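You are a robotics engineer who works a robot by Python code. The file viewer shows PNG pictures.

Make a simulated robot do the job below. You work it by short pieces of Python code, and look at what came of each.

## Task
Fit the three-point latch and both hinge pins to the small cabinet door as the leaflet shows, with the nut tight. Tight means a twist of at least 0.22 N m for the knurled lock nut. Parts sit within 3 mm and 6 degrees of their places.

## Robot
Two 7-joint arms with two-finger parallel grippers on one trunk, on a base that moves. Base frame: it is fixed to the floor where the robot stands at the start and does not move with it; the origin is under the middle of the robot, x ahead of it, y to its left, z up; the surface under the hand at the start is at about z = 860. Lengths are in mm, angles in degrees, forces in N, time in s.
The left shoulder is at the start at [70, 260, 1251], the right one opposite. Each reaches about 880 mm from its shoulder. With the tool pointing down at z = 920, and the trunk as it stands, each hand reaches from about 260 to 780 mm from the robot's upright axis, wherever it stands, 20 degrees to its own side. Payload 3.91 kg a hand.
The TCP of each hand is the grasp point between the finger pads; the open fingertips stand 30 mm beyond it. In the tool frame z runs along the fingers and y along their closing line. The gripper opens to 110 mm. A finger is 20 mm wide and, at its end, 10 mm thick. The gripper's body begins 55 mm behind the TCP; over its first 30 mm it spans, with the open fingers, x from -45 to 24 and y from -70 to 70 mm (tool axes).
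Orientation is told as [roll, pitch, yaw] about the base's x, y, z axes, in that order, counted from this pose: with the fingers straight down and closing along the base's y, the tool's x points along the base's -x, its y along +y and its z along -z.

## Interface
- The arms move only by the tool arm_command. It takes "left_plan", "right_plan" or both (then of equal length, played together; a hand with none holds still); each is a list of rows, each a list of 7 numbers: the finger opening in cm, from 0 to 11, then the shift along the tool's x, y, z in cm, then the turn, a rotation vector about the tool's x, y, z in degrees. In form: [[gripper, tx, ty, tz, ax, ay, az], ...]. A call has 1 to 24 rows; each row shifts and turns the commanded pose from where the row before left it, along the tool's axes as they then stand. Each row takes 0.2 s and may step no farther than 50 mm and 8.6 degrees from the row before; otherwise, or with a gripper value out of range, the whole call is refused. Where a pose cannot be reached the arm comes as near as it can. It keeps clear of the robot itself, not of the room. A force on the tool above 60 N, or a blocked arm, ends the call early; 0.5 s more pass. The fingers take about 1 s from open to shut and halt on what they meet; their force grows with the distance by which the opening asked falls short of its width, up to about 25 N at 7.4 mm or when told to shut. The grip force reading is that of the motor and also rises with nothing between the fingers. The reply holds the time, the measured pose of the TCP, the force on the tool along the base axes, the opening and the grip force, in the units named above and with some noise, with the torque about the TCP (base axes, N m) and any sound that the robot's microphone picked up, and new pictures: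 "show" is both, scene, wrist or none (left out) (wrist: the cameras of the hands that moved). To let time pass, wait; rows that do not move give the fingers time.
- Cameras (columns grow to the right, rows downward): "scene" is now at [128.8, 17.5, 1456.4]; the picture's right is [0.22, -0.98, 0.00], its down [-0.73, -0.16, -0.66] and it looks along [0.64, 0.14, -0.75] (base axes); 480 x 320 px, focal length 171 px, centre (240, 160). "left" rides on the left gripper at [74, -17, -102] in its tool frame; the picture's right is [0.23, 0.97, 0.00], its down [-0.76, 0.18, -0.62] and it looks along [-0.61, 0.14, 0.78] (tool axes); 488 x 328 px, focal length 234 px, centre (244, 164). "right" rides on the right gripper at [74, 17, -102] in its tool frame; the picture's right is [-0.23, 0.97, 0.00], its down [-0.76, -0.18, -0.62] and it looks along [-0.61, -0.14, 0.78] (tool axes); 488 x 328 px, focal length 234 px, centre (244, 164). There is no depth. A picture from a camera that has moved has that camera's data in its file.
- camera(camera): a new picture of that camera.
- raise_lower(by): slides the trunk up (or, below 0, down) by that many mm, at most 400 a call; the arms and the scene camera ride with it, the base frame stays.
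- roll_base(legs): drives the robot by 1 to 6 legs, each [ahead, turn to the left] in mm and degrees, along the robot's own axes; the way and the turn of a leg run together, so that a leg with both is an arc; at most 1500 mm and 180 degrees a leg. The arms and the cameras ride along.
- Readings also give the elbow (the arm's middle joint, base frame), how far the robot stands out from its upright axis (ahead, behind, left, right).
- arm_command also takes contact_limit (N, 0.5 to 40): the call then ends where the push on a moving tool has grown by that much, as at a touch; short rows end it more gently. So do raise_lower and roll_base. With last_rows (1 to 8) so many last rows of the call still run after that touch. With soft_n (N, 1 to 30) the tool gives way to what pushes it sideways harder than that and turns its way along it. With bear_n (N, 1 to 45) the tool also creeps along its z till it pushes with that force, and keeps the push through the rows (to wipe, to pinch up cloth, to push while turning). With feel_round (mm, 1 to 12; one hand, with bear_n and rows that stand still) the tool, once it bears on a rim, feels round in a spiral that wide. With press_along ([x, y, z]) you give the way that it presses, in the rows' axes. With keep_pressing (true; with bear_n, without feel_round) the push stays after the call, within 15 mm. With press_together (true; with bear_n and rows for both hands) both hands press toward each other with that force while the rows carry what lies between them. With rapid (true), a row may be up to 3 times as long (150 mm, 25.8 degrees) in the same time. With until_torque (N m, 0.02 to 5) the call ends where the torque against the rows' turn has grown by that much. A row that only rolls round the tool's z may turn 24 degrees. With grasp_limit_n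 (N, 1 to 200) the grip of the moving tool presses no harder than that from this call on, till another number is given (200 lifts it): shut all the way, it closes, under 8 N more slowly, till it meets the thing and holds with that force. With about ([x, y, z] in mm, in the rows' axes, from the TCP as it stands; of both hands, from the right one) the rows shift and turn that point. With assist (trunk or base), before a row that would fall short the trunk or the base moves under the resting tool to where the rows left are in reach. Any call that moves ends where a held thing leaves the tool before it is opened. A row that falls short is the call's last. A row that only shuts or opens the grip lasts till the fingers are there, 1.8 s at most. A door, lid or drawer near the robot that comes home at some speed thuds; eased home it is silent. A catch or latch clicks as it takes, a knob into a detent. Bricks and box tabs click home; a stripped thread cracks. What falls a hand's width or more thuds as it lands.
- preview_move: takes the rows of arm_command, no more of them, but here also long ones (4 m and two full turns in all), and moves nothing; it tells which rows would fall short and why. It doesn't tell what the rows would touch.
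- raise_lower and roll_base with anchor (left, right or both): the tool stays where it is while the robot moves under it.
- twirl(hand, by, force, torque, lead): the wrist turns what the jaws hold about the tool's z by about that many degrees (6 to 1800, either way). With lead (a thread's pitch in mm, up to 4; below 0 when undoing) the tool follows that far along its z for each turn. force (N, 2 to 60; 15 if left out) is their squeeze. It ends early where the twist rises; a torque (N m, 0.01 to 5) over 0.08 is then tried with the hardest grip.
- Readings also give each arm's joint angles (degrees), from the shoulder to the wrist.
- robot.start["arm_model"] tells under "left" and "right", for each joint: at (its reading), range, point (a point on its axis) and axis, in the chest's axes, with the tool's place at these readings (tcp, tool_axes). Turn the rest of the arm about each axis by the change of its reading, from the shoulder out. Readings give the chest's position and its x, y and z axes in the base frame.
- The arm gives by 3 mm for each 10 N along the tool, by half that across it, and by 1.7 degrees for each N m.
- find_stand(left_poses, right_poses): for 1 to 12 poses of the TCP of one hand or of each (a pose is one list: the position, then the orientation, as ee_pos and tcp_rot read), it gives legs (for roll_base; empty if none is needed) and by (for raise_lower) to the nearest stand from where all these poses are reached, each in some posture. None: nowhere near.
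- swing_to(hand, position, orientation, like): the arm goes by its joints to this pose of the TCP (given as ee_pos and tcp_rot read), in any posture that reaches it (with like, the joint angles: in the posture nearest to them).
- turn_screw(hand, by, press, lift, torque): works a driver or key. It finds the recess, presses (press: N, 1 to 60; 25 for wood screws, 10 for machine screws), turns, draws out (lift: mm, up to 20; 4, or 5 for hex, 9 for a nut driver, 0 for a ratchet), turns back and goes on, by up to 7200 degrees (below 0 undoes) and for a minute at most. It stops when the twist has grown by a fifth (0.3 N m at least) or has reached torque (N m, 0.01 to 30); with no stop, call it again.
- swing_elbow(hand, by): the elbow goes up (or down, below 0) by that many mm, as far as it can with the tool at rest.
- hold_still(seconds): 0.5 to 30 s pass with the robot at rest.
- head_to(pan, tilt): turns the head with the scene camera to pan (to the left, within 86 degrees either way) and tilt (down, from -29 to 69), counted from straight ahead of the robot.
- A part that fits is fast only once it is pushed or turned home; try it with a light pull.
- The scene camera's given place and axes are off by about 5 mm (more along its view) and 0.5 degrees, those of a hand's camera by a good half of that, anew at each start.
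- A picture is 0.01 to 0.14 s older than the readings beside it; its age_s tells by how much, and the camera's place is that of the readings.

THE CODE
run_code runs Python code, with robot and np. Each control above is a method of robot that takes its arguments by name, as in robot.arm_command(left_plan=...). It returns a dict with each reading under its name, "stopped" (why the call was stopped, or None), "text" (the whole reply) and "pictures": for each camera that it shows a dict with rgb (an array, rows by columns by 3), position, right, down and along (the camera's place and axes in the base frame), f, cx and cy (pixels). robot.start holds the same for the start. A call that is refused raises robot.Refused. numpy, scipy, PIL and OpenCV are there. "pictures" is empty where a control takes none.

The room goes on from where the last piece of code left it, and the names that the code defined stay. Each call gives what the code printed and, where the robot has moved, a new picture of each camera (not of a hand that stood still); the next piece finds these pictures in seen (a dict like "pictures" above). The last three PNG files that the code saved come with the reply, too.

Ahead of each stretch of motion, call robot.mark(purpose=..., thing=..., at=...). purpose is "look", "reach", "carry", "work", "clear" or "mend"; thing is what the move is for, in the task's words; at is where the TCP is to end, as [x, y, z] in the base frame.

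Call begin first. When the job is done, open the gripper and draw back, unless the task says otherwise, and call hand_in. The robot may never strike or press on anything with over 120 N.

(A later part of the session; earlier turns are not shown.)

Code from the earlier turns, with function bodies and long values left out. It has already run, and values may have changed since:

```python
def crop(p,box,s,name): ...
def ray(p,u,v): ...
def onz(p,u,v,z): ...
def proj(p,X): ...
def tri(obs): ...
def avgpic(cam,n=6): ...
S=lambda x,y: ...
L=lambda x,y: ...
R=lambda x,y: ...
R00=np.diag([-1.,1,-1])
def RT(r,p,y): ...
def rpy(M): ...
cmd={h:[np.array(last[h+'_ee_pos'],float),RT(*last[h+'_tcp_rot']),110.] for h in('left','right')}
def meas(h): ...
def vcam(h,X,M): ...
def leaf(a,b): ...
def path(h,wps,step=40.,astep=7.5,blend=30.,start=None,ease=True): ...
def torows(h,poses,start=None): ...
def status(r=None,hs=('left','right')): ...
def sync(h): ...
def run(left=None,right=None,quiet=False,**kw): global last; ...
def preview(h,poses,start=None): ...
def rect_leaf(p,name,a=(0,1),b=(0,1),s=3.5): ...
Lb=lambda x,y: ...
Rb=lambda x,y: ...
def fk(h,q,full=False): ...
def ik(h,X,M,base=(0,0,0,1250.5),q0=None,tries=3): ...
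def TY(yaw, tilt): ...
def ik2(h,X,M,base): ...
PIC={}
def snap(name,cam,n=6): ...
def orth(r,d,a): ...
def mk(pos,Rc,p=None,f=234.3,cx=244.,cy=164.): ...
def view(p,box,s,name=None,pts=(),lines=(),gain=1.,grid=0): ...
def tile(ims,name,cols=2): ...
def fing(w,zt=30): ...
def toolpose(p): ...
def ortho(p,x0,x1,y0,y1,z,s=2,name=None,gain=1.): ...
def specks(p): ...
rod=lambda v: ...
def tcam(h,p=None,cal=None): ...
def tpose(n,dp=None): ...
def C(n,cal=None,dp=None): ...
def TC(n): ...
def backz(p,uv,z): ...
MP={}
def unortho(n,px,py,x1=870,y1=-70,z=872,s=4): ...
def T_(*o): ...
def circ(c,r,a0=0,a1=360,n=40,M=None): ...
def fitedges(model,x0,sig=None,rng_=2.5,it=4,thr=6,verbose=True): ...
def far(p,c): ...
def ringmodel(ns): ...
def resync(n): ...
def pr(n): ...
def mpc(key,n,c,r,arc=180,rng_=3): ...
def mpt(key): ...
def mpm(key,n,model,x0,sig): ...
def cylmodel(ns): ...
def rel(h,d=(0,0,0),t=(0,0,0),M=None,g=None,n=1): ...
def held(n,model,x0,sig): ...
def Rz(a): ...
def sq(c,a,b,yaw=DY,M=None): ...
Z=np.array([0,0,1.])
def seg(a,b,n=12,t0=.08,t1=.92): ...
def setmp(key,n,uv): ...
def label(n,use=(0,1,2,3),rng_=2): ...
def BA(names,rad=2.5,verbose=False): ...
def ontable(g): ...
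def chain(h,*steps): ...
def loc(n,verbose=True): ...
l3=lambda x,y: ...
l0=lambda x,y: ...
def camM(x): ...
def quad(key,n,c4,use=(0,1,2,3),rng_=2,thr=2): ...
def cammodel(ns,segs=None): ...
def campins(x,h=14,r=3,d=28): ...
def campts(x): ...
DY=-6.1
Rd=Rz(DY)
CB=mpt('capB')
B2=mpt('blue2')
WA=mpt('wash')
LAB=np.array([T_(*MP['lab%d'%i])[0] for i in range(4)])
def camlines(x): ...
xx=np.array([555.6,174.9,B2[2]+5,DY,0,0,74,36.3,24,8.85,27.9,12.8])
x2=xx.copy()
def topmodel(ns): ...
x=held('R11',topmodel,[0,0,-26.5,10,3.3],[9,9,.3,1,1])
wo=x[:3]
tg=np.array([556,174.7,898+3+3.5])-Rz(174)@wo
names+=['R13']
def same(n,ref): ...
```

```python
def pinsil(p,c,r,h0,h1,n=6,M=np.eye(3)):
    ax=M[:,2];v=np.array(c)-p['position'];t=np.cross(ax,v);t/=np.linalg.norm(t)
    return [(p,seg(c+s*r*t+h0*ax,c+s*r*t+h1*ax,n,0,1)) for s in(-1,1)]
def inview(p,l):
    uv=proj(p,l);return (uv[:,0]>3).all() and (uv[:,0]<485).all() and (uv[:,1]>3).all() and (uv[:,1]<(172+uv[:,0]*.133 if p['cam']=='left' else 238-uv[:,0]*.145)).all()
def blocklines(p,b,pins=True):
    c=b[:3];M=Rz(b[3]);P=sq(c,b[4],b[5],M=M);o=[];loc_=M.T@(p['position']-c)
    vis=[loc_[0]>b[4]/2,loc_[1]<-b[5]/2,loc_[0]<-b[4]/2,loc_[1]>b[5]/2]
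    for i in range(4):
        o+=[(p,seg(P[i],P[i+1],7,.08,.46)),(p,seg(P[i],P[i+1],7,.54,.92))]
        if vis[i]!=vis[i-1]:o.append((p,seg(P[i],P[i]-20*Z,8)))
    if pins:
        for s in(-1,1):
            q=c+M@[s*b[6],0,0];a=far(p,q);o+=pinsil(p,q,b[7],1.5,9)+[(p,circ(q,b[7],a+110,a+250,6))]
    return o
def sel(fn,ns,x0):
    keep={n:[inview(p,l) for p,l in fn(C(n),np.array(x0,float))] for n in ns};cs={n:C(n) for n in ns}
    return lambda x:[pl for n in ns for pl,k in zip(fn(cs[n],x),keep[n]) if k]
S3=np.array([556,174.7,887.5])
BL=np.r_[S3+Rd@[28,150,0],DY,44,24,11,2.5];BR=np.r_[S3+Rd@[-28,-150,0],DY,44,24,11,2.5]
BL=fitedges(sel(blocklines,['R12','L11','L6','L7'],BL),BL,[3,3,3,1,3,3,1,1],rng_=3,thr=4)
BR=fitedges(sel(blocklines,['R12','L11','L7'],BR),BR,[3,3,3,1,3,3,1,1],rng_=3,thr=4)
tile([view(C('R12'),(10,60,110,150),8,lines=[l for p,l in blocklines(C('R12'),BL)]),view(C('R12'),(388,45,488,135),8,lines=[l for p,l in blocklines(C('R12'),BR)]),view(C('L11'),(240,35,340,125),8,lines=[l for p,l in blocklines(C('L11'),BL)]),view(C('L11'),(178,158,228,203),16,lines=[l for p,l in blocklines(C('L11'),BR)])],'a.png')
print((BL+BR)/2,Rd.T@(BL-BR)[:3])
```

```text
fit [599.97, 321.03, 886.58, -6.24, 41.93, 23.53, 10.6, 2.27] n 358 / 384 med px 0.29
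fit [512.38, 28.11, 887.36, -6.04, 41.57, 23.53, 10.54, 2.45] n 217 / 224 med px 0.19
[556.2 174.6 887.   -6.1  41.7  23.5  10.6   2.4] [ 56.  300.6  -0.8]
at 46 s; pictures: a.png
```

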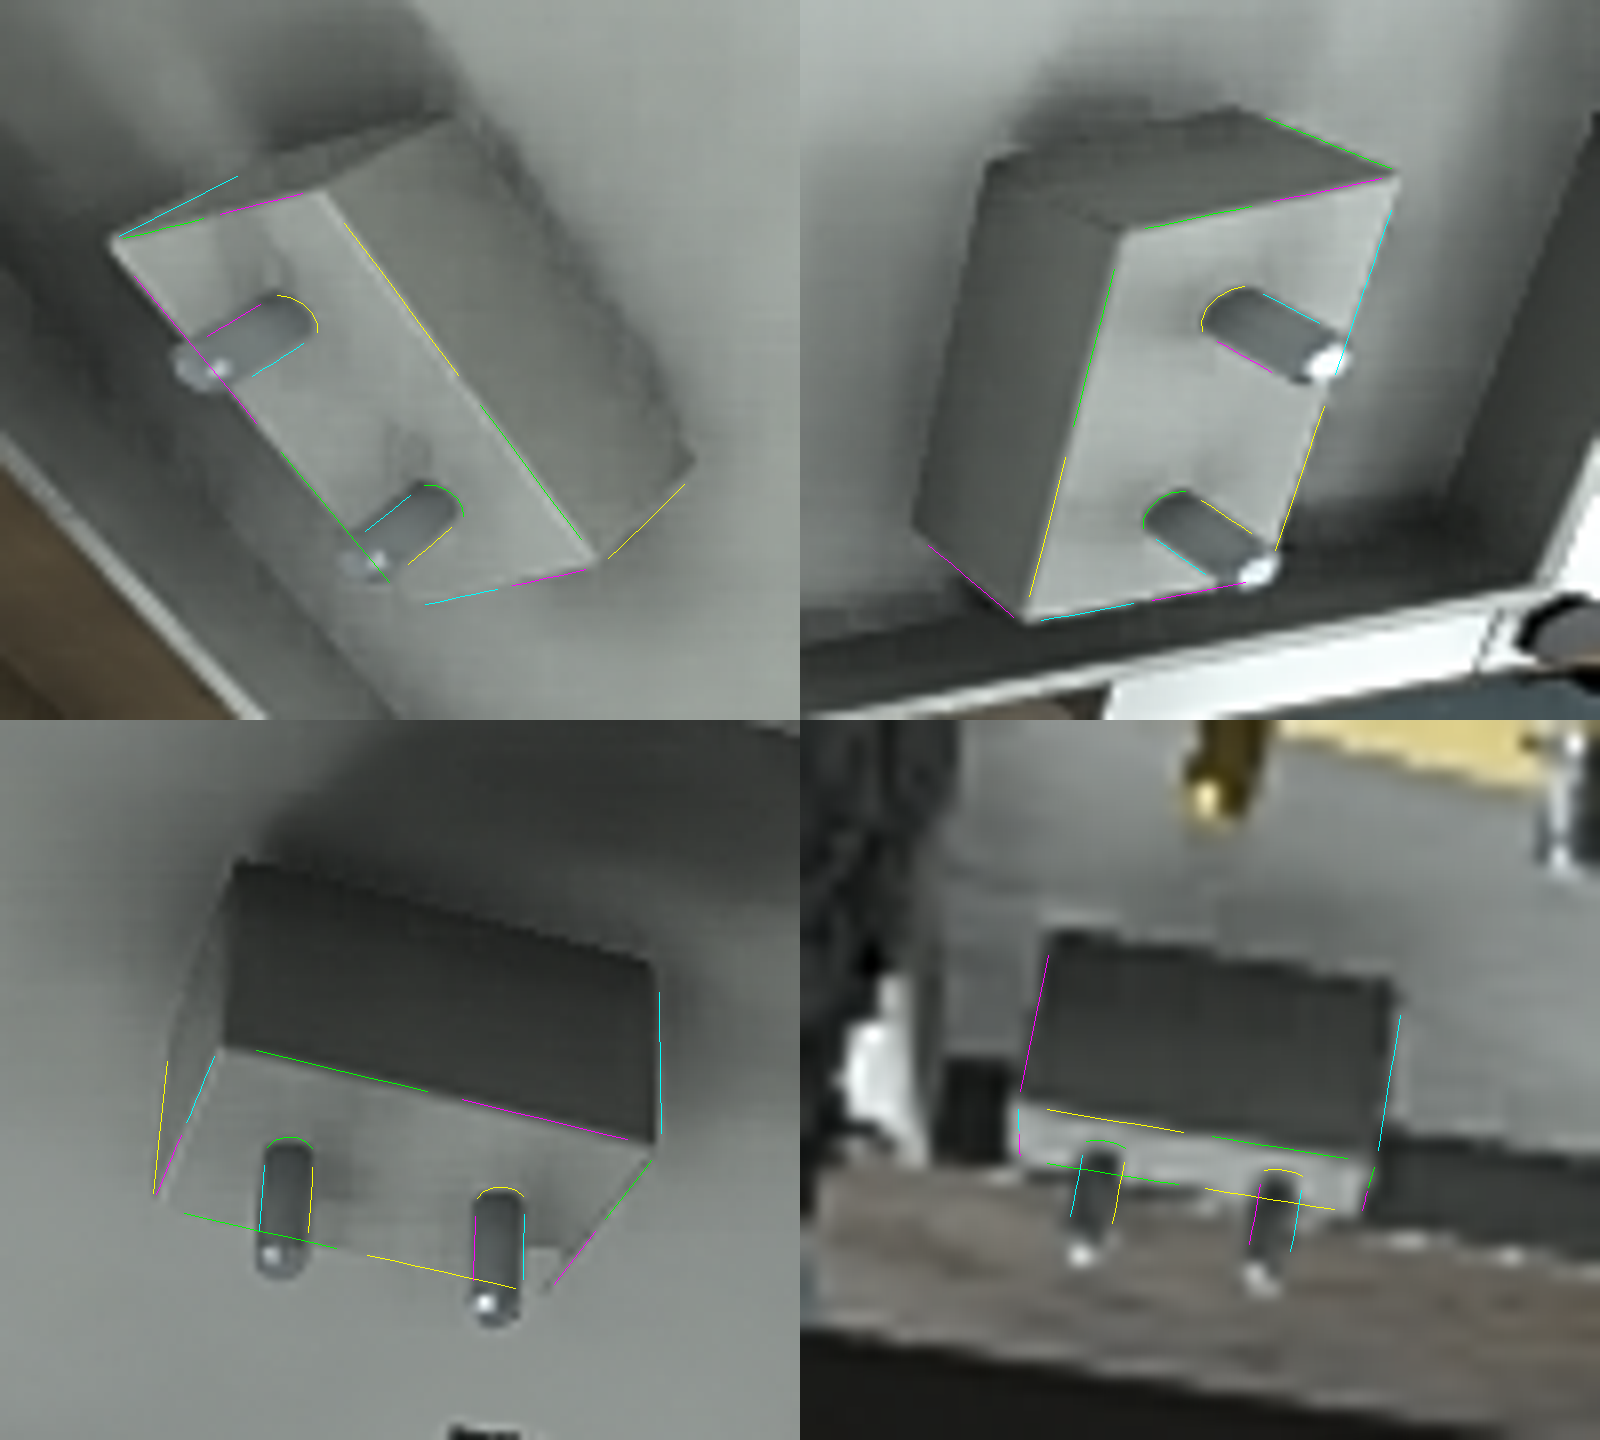

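```python
def blockobs(n,which='LR',pins=True):
    for k,b in(('L',BL),('R',BR)):
        if k not in which:continue
        b0=np.r_[b[:3],DY,41.8,23.8,10.55,2.45]
        m=sel(lambda p,x:blocklines(p,np.r_[x,b0[2:]],pins),[n],b0[:2])
        if len(m(b0[:2]))<4:continue
        x=fitedges(m,b0[:2],[3,3],rng_=3.5,thr=4,verbose=False);setmp('blk'+k,n,proj(C(n),np.r_[x,b0[2]]))
for n,w in(('R12','LR'),('R13','LR'),('L11','LR'),('L6','L'),('L7','L'),('L0','L')): blockobs(n,w)
setmp('stud','R12',(150+654/7,777/7));setmp('stud','L11',(185+656/16,130+595/16));setmp('stud','L6',(152+282/15,75+630/15));setmp('stud','L9',(215+232/10,110+572/10))
setmp('fpin','R12',(150+591/7,551/7));setmp('fpin','R13',(205+242/11,65+253/11));setmp('fpin','L11',(185+970/16,130+708/16))
BA(names,2.5);BL[:3]=mpt('blkL');BR[:3]=mpt('blkR');H=mpt('house');mpt('stud');mpt('fpin');pr('R12');pr('R13')
print((BL+BR)[:3]/2,Rd.T@(BL-BR)[:3])
X,M=tpose('R13');print('washer top',X+M@R00@wo)
```

```text
BA tracks 71 med 0.04 fing 0.58 man 0.07 {'left': [-1.89, -0.8, 2.04, -0.18, 0.0, 0.02], 'right': [-0.17, 1.3, 1.41, -0.08, 0.37, 0.05], 'z0': 861.13, 'g': [1.22, 9.51, 30.52]}
blkL [599.82, 320.89, 886.65] [0.1, 0.0, 0.0, 0.1, 0.1, 0.2]
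blkR [511.95, 28.85, 887.56] [0.1, 0.0, 0.1]
house [556.08, 174.79, 875.82] [0.1, 0.1]
stud [555.85, 174.89, 898.75] [0.0, 0.1, 0.0, 0.0]
fpin [582.58, 172.16, 903.94] [0.1, 0.0, 0.1]
R12 tool [559.44, 175.76, 961.82] [0.03, 0.1, 174.02]
R13 tool [553.31, 174.59, 930.19] [0.01, 0.03, 174.01]
[555.9 174.9 887.1] [ 56.3 299.7  -0.9]
washer top [553.3 174.8 903.7]
at 46 s; pictures: none, as the robot has not moved
```

```python
SP=np.array([555.95,174.85])
resync('R13')
robot.mark(purpose='carry',thing='washer',at=[556,174.7,919])
run(right=chain('right',dict(d=(2.6,0.05,0)),dict()))
snap('R14','right');snap('L14','left');same('L14','L11');blockobs('R14');loc('R14')
X,M=tpose('R14');print('washer top',X+M@R00@wo)
tile([view(C('R14'),(205,65,280,160),11,grid=10),view(C('L14'),(195,135,260,195),13,grid=10,gain=1.3,lines=[[(556,174.8,890),(556,174.8,920)]])],'a.png')
```

```text
t 46.5 stopped None
right pos [556.8, 176.5, 929.1] rot [0.0, 0.2, 174.1] F [0.9, 0.1, 0.0] T [0.01, 0.0, 0.02] w 17.8 gf 14.3
  >> right joints allow a turn about the tool's z of: [140.0, -220.0]
loc R14 2 [0.33, -0.32, -1.53, 0.01, -0.01, 0.05] rms 0.02
R14 tool [555.12, 175.87, 930.95] [-0.02, 0.1, 174.02]
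washer top [555.2 176.  904.5]
at 47 s; pictures: scene, a.png
```

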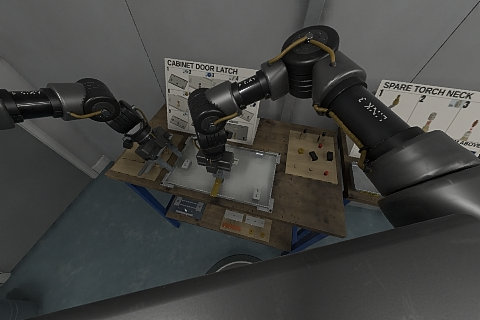

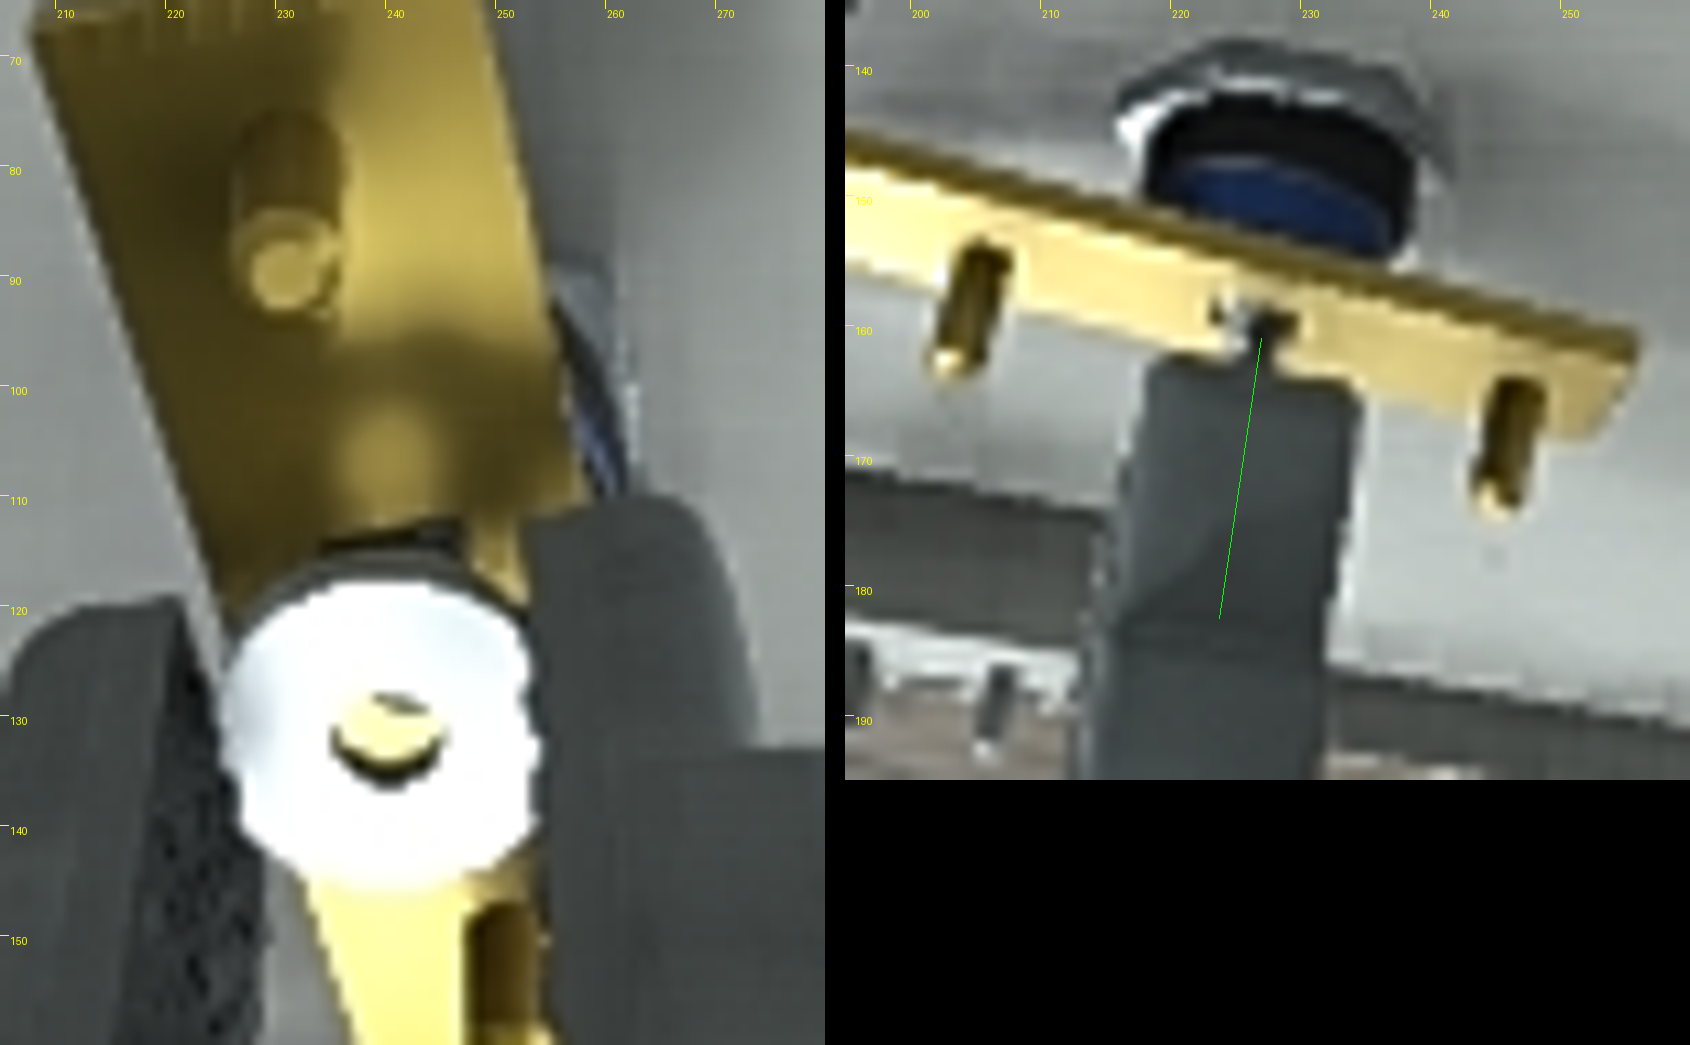

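```python
resync('R14')
run(right=chain('right',dict(d=(.7,-1.1,0)),dict(d=(0,0,-6,),n=5)),contact_limit=2)
snap('R15','right');snap('L15','left');same('L15','L11');blockobs('R15');loc('R15')
X,M=tpose('R15');print('washer top',X+M@R00@wo)
tile([view(C('R15'),(205,75,280,160),11,grid=10),view(C('L15'),(195,135,260,195),13,grid=10,gain=1.3,lines=[[(556,174.8,890),(556,174.8,920)]])],'a.png')
```

```text
t 48.0 stopped None
right pos [557.3, 176.2, 923.0] rot [0.0, 0.2, 174.1] F [0.3, 0.7, -0.2] T [0.01, -0.02, 0.0] w 17.8 gf 14.8
  >> right joints allow a turn about the tool's z of: [140.0, -220.0]
loc R15 2 [-1.65, -0.86, 0.5, -0.05, 0.02, -0.03] rms 0.02
R15 tool [554.98, 174.98, 925.59] [-0.01, 0.16, 173.97]
washer top [555.1 175.2 899.1]
at 48 s; pictures: scene, right, a.png
```

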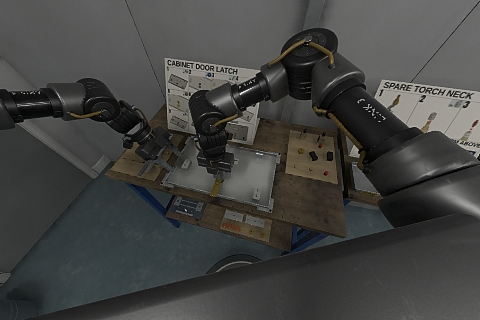

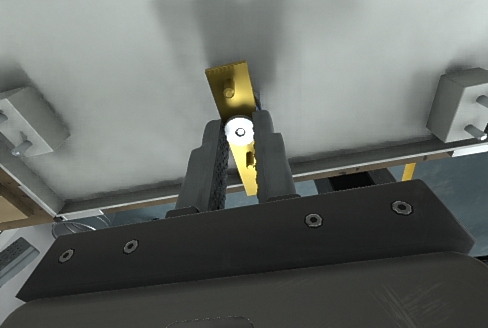

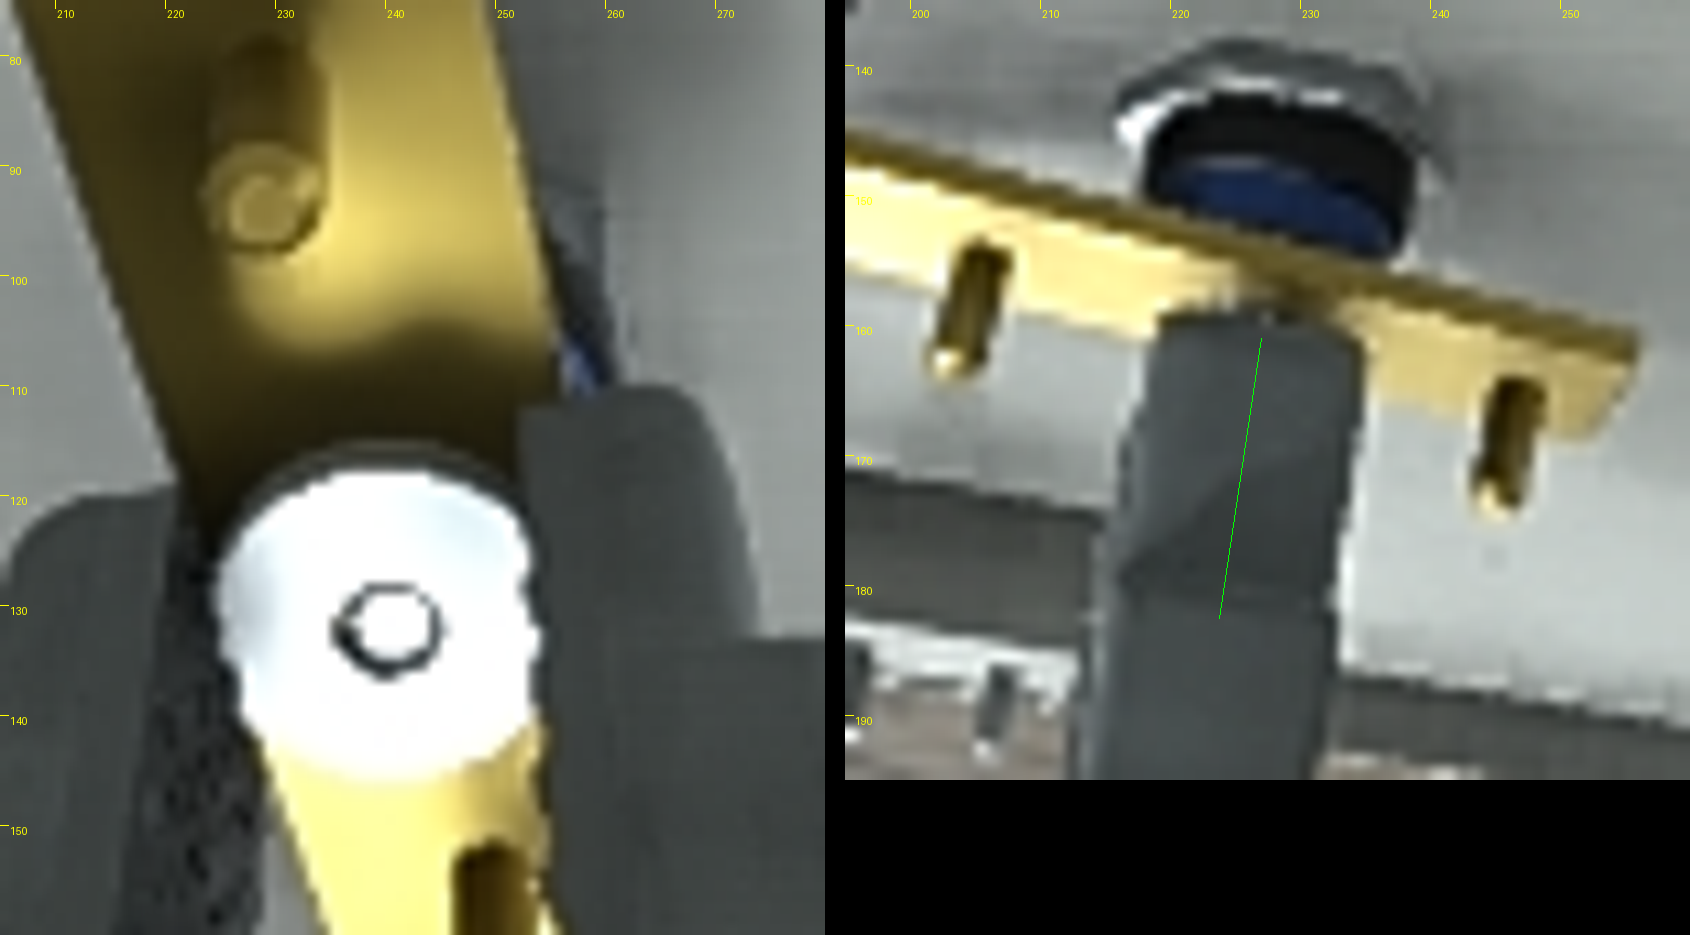

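```python
resync('R15')
run(right=chain('right',dict(d=(0,-.2,-10,),n=5)),contact_limit=3)
snap('R16','right');snap('L16','left');same('L16','L11');blockobs('R16');loc('R16')
X,M=tpose('R16');print('washer top',X+M@R00@wo)
tile([view(C('R16'),(205,85,280,170),11,grid=10),view(C('L16'),(195,135,260,195),13,grid=10,gain=1.3,lines=camlines(xx))],'a.png')
```

```text
t 49.6 stopped stopped in row 5 (right hand): the force on the tool changed by as much as was asked; the commanded pose now lies on the row's line, as far along as the tool got
right pos [557.2, 175.1, 916.7] rot [0.0, 0.2, 174.1] F [0.4, 0.2, 1.7] T [0.02, 0.01, -0.02] w 17.8 gf 14.6
  >> right joints allow a turn about the tool's z of: [140.0, -220.0]
  >> stopped in row 5 (right hand): the force on the tool changed by as much as was asked; the commanded pose now lies on the row's line, as far along as the tool got
loc R16 2 [-0.12, 0.26, -0.23, 0.02, -0.0, 0.01] rms 0.01
R16 tool [555.04, 174.78, 917.63] [0.08, 0.09, 173.99]
washer top [555.1 174.9 891.1]
at 50 s; pictures: scene, right, a.png
```

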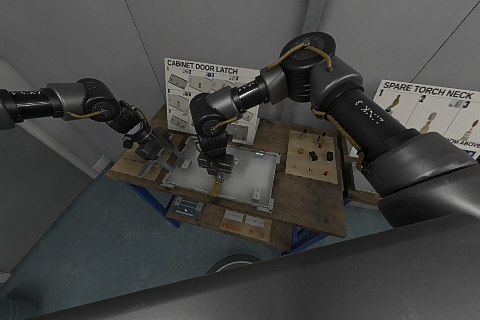

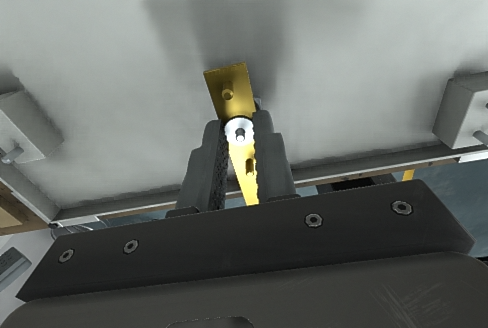

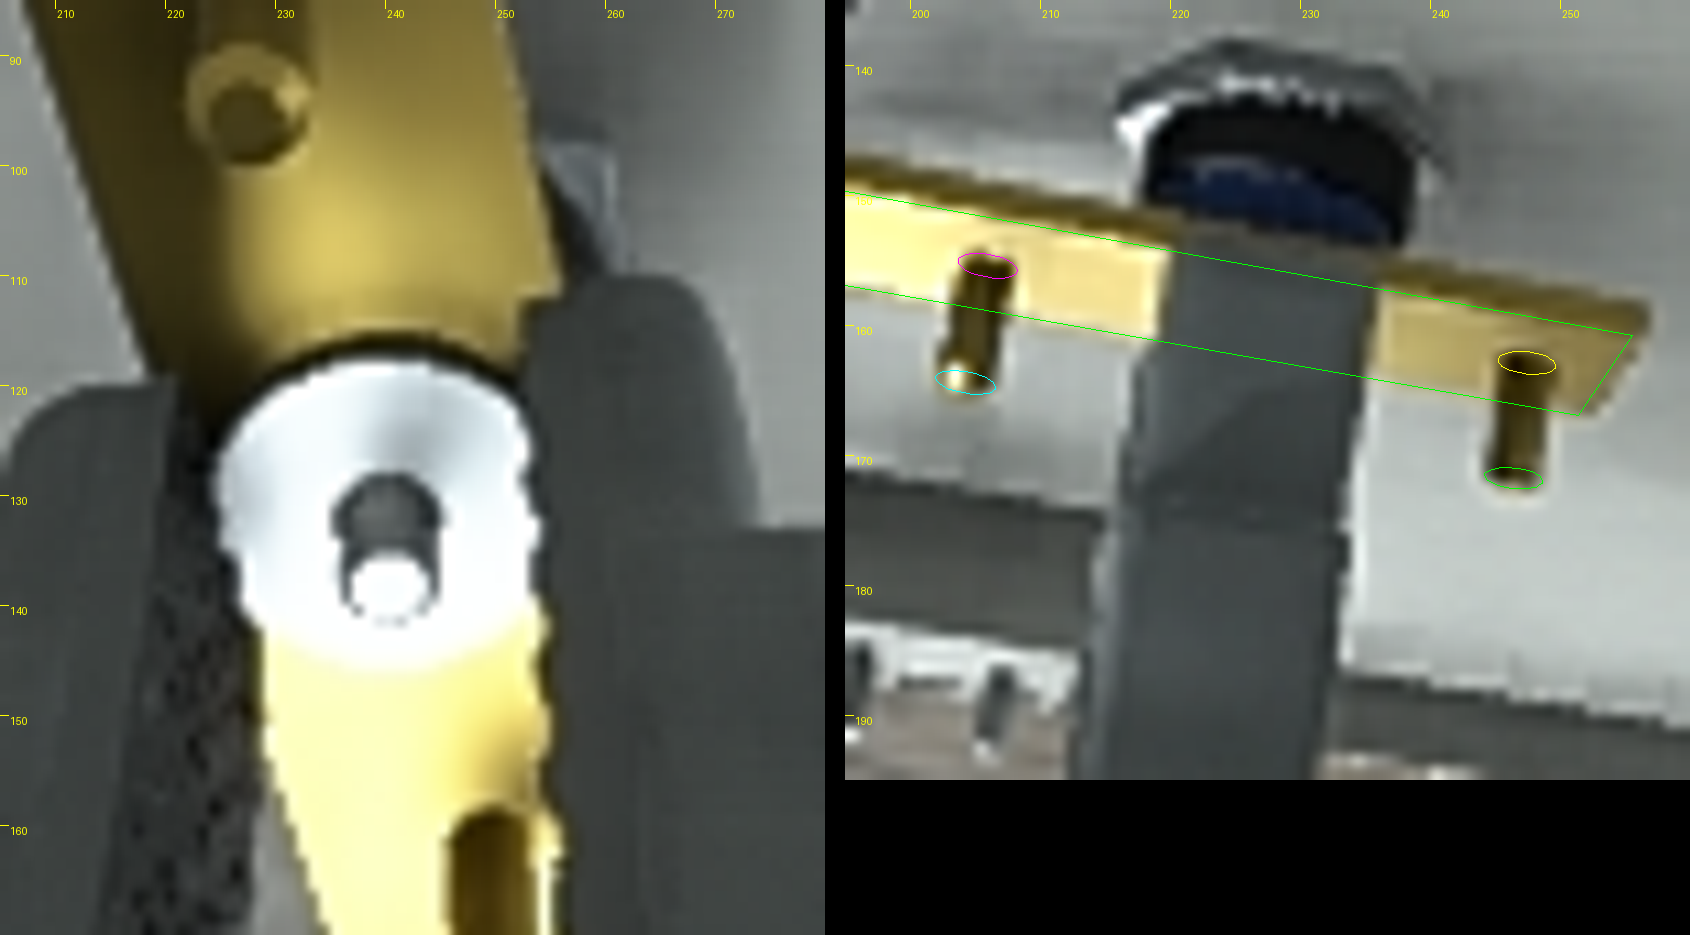

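```python
resync('R16')
robot.mark(purpose='clear',thing='washer',at=[556,175,965])
run(right=rel('right',g=28),quiet=True)
NU=mpt('nut')
robot.mark(purpose='reach',thing='knurled lock nut',at=[NU[0],NU[1],912.5])
run(right=path('right',[(cmd['right'][0]+[0,0,55],None),([NU[0],NU[1],975],TY(174,0),38),([NU[0],NU[1],927],None)]))
snap('R17','right');snap('L17','left');same('L17','L11');names.append('R17')
BA(names,3.5);pr('R17')
tile([view(C('R17'),(195,75,290,170),9,grid=10,lines=[circ(NU,13)]),view(C('L17'),(195,135,260,195),13,grid=10,gain=1.3,lines=camlines(xx))],'a.png')
```

```text
nut [738.92, -140.48, 890.11] [0.0, 0.2, 0.2, 0.1, 0.1]
t 53.5 stopped None
right pos [739.3, -141.3, 922.7] rot [-0.3, 0.2, 174.0] F [-1.4, -1.6, 0.1] T [-0.02, -0.02, 0.0] w 37.1 gf 0.1
  >> right joints allow a turn about the tool's z of: [190.0, -160.0]
BA tracks 71 med 0.04 fing 0.57 man 0.07 {'left': [-1.86, -0.81, 2.03, -0.18, -0.0, 0.03], 'right': [-0.12, 1.34, 1.35, -0.07, 0.36, 0.05], 'z0': 861.16, 'g': [1.25, 9.51, 30.58]}
R17 tool [739.28, -141.86, 924.78] [-0.27, 0.06, 174.0]
at 54 s; pictures: scene, right, a.png
```

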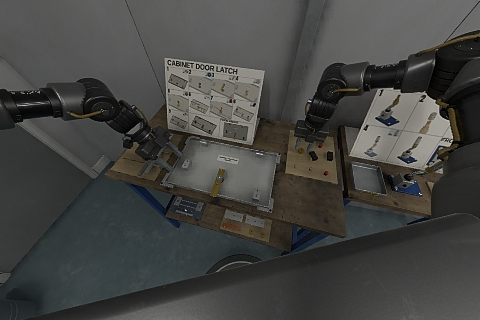

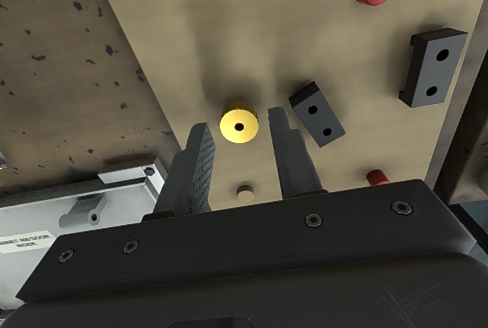

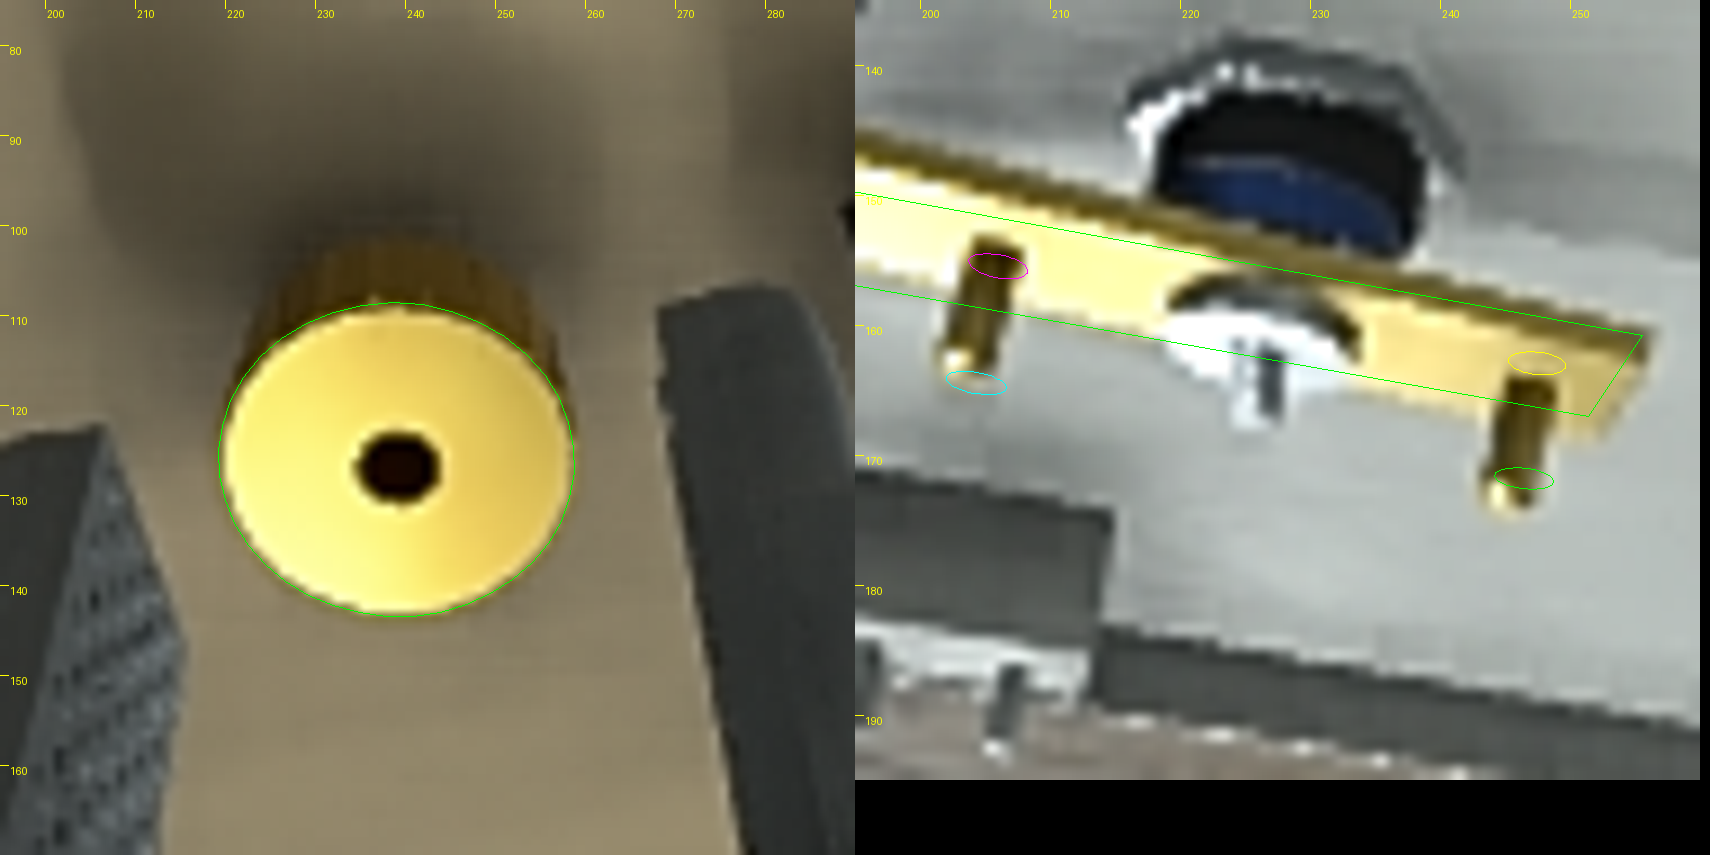

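```python
mpc('nut','R17',NU,3,rng_=2)
GH={'gA1':(443,54.5),'gA2':(431.5,91),'gB1':(312.5,109.5),'gB2':(327,131.5)}
for k,uv in GH.items():
    c=onz(C('R17'),*uv,884.3)
    for n in('R17','R9','R10'): mpc(k,n,c,3,rng_=2.5)
BA(names,2.5);pr('R17');NU=mpt('nut');G={k:mpt(k) for k in GH}
xn=fitedges(cylmodel(['R17','R10']),[*NU,13,12],[1,1,.1,9,9])
resync('R17')
tg=np.r_[NU[:2]+[-.3,0],NU[2]-8+30.3]
run(right=rel('right',d=tg-cmd['right'][0],M=TY(174,0),n=2)+[(tg,TY(174,0),38)],quiet=True)
run(right=rel('right',g=0),grasp_limit_n=20)
snap('R18','right');pr('R18')
x=held('R18',topmodel,[0,0,-22.3,12.6,3],[9,9,.3,1,1]);no=x[:3]
view(PIC['_t'],(195,85,290,170),9,'a.png',lines=[l for p,l in topmodel(['_t'])(x)])
```

```text
fit [738.85, -140.61, 3.04] n 30 / 30 med px 0.08
fit [741.7, -263.38, 3.14] n 30 / 30 med px 0.09
fit [741.3, -263.02, 2.99] n 30 / 30 med px 0.08
fit [741.06, -263.38, 3.07] n 30 / 30 med px 0.09
fit [720.64, -260.58, 3.09] n 30 / 30 med px 0.1
fit [720.36, -260.28, 2.94] n 30 / 30 med px 0.09
fit [719.93, -260.59, 3.03] n 30 / 30 med px 0.08
fit [732.03, -188.97, 3.0] n 30 / 30 med px 0.02
fit [731.78, -188.84, 2.87] n 30 / 30 med px 0.09
fit [731.38, -188.96, 2.93] n 30 / 30 med px 0.11
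fit [711.96, -196.05, 3.01] n 30 / 30 med px 0.08
fit [711.77, -195.89, 2.84] n 30 / 30 med px 0.08
fit [711.64, -196.0, 2.7] n 30 / 30 med px 0.15
BA tracks 71 med 0.04 fing 0.57 man 0.07 {'left': [-1.85, -0.8, 2.02, -0.18, -0.01, 0.03], 'right': [-0.13, 1.34, 1.35, -0.07, 0.36, 0.06], 'z0': 861.16, 'g': [1.25, 9.51, 30.57]}
R17 tool [739.22, -141.81, 924.75] [-0.27, 0.07, 173.98]
nut [738.8, -140.53, 890.15] [0.0, 0.2, 0.2, 0.2, 0.1, 0.1]
gA1 [742.36, -262.25, 885.86] [0.0, 0.1, 0.0]
gA2 [721.56, -259.49, 885.88] [0.0, 0.0, 0.0]
gB1 [732.83, -188.71, 885.83] [0.0, 0.0, 0.0]
gB2 [712.42, -195.83, 885.04] [0.0, 0.0, 0.0]
fit [738.7, -140.44, 890.12, 12.47, 12.11] n 73 / 80 med px 0.12
t 55.5 stopped None
right pos [739.2, -139.6, 911.8] rot [0.1, 0.1, 174.0] F [0.6, 0.0, -0.5] T [0.03, -0.01, 0.01] w 24.1 gf 19.3
  >> left_mean force: [0.13, 0.07, -0.04]
  >> right_mean force: [-0.24, 0.12, 0.01]
  >> right joints allow a turn about the tool's z of: [190.0, -160.0]
R18 tool [737.46, -139.67, 913.3] [0.17, 0.27, 174.0]
fit [-0.99, -0.05, -22.3, 12.59, 3.11] n 48 / 48 med px 0.1
at 56 s; pictures: scene, right, a.png
```

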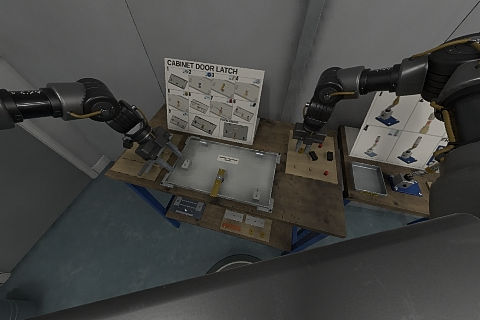

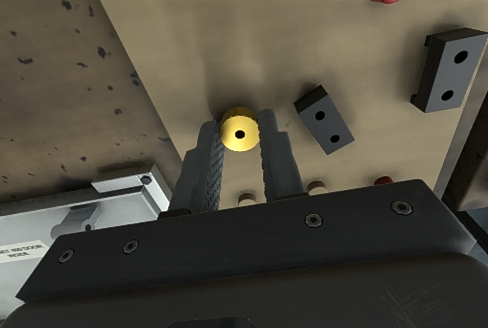

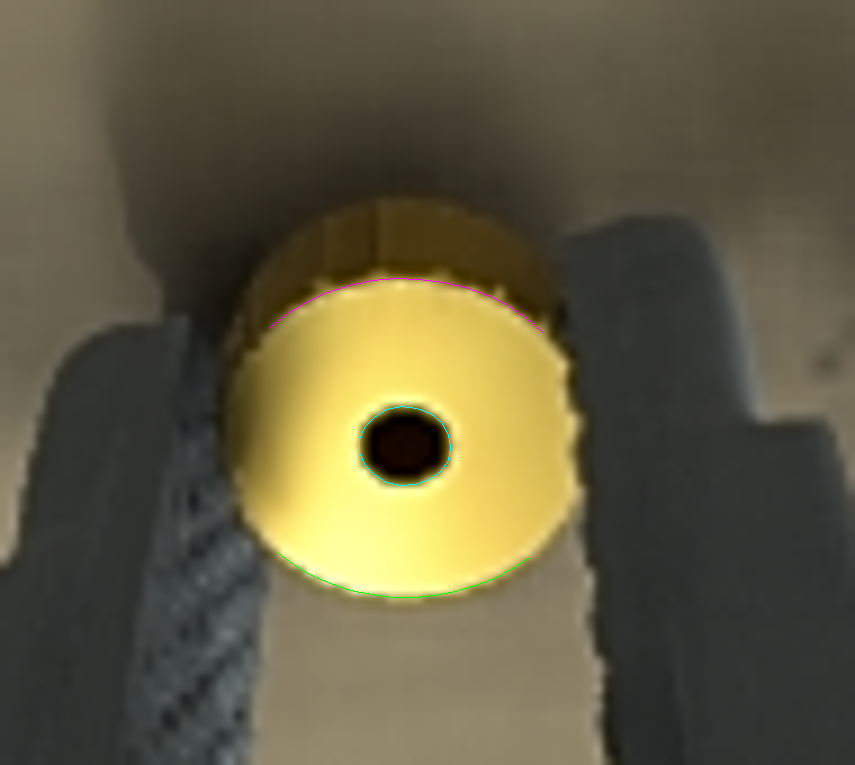

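```python
for k in GH: mpc(k,'R18',G[k],3,rng_=3.5)
names.append('R18');BA(names,2.5);pr('R18');NU=mpt('nut')
X,M=tpose('R18');x=held('R18',topmodel,[0,0,NU[2]-X[2],12.6,3],[9,9,.01,1,1]);no=x[:3]
print(R00@M.T@(NU-X))
resync('R18')
tg=np.r_[SP,898.7+5+12]-Rz(354)@no
pp=path('right',[(cmd['right'][0]+[0,0,45],TY(182,0)),([650,20,975],TY(268,0)),(tg+[0,0,28],TY(354,0)),(tg,None)],astep=8);pp+=[pp[-1]]
print(len(pp));preview('right',pp[::2]+pp[-1:])
robot.mark(purpose='carry',thing='knurled lock nut',at=tg.tolist())
run(right=pp)
snap('R19','right');snap('L19','left');same('L19','L11');blockobs('R19');names.append('R19');BA(names,3);pr('R19')
X,M=tpose('R19');print('nut top',X+M@R00@no)
tile([view(C('R19'),(205,75,280,160),11,grid=10),view(C('L19'),(195,135,260,195),13,grid=10,gain=1.3,lines=[[(556,174.8,890),(556,174.8,920)],circ(X+M@R00@(no-[0,0,12]),12.6)])],'a.png')
```

```text
fit [741.72, -262.45, 3.13] n 30 / 30 med px 0.1
fit [720.93, -259.65, 3.09] n 30 / 30 med px 0.09
fit [732.15, -188.82, 3.01] n 30 / 30 med px 0.07
fit [711.69, -195.97, 2.99] n 30 / 30 med px 0.09
BA tracks 71 med 0.04 fing 0.58 man 0.06 {'left': [-1.83, -0.8, 1.99, -0.18, -0.01, 0.03], 'right': [-0.07, 1.36, 1.34, -0.08, 0.36, 0.06], 'z0': 861.19, 'g': [1.27, 9.52, 30.6]}
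R18 tool [738.09, -139.63, 913.17] [0.16, 0.2, 173.94]
nut [738.75, -140.54, 890.18] [0.0, 0.2, 0.2, 0.2, 0.1, 0.1]
fit [-0.61, -0.16, -23.0, 12.67, 3.13] n 48 / 48 med px 0.09
[ -0.7   0.8 -23. ]
26
every row is in reach
t 61.3 stopped None
right pos [558.7, 176.1, 938.2] rot [-0.1, 0.4, -6.2] F [-0.6, -1.3, 0.0] T [-0.06, 0.03, 0.02] w 24.1 gf 19.7
  >> right joints allow a turn about the tool's z of: [320.0, -40.0]
BA tracks 73 med 0.04 fing 0.58 man 0.06 {'left': [-1.86, -0.82, 2.0, -0.17, -0.0, 0.03], 'right': [-0.08, 1.37, 1.37, -0.07, 0.36, 0.05], 'z0': 861.2, 'g': [1.27, 9.52, 30.62]}
R19 tool [557.8, 175.06, 939.18] [-0.09, 0.4, -6.06]
nut top [557.  175.  916.2]
at 61 s; pictures: scene, right, a.png
```

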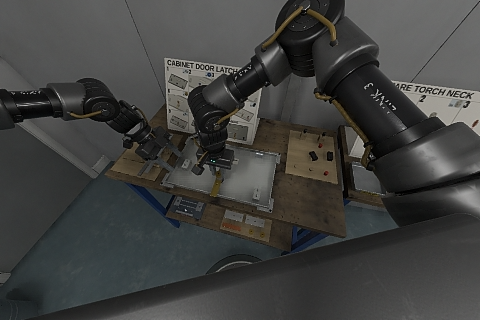

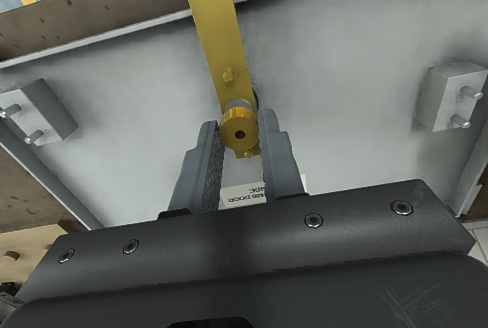

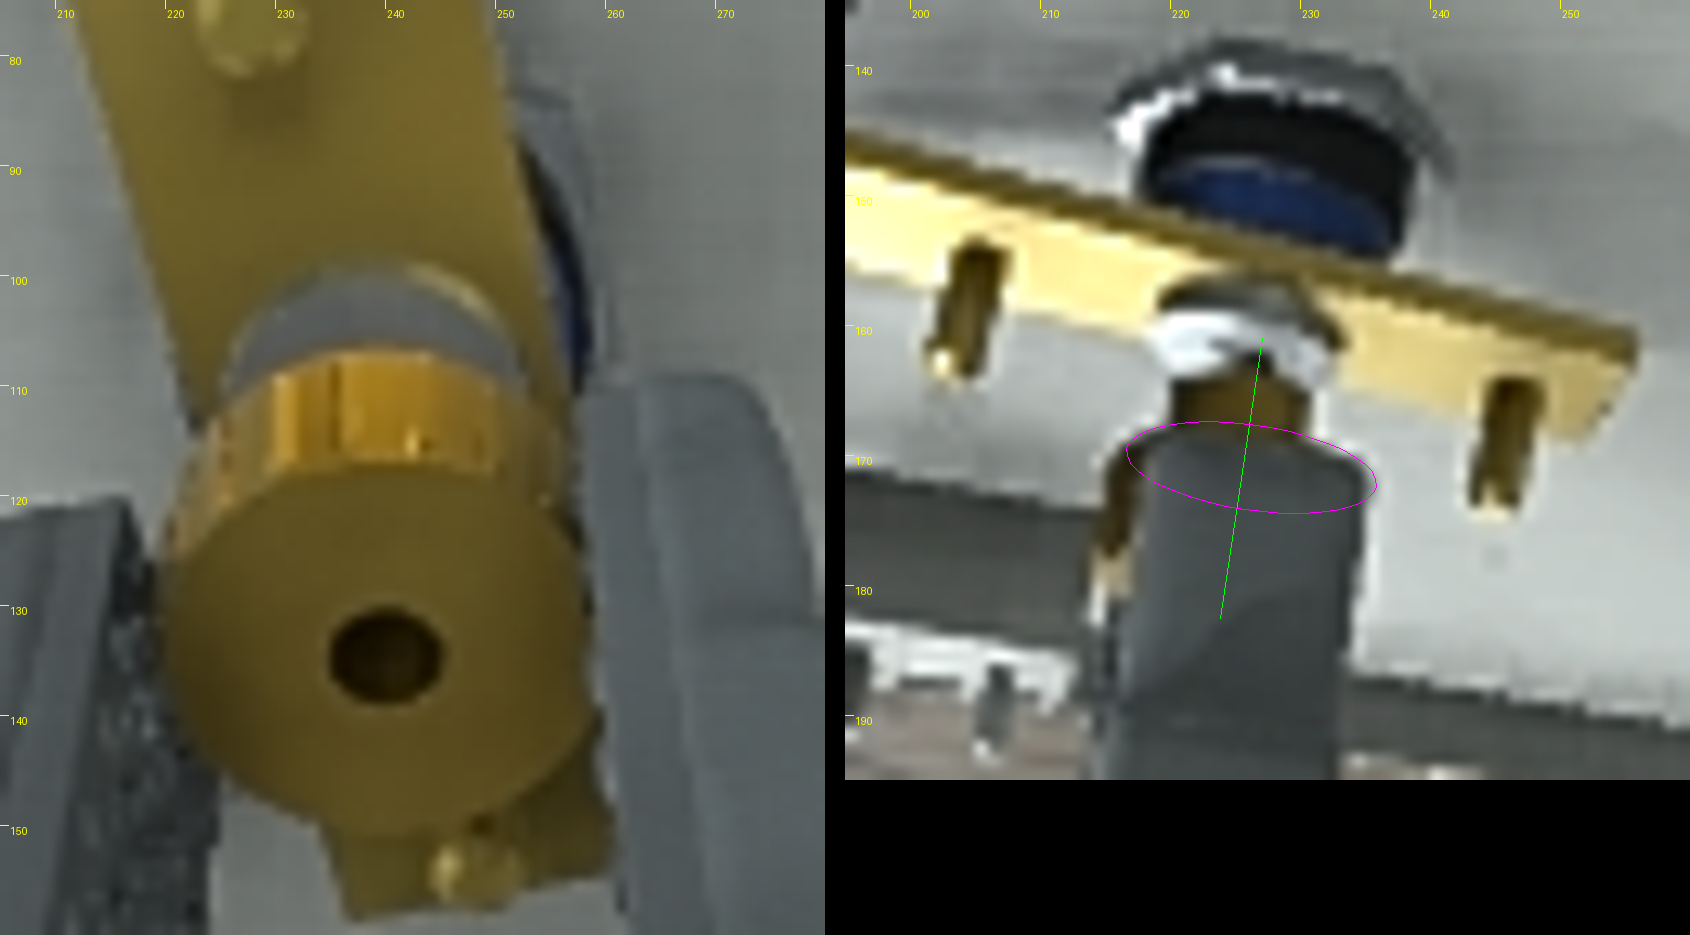

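```python
resync('R19')
robot.mark(purpose='carry',thing='knurled lock nut',at=[557.5,175,936])
run(right=chain('right',dict(d=(-.4,-.3,0),M=TY(354,0)),dict(d=(0,0,-4),n=4)),contact_limit=2.5)
def both(k,blocks='LR'):
    snap('R%d'%k,'right');snap('L%d'%k,'left');same('L%d'%k,'L11')
    if blocks: blockobs('R%d'%k,blocks);loc('R%d'%k)
    else: pr('R%d'%k)
    tile([view(C('R%d'%k),(205,85,280,170),11,grid=10),view(C('L%d'%k),(195,135,260,195),13,grid=10,gain=1.3,lines=[[(556,174.8,890),(556,174.8,920)]],pts=[(556,181.8,z) for z in(890,895,900)])],'a.png')
both(20)
```

```text
t 62.8 stopped stopped in row 5 (right hand): the force on the tool changed by as much as was asked; the commanded pose now lies on the row's line, as far along as the tool got
right pos [557.3, 175.2, 936.9] rot [0.1, -0.2, -6.2] F [-0.3, -0.9, 0.4] T [-0.01, 0.03, -0.01] w 23.9 gf 18.9
  >> right joints allow a turn about the tool's z of: [320.0, -40.0]
  >> stopped in row 5 (right hand): the force on the tool changed by as much as was asked; the commanded pose now lies on the row's line, as far along as the tool got
loc R20 2 [-0.14, 0.82, 0.83, -0.01, 0.01, 0.07] rms 0.02
R20 tool [557.13, 174.68, 938.63] [0.05, -0.09, -6.13]
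at 63 s; pictures: scene, a.png
```

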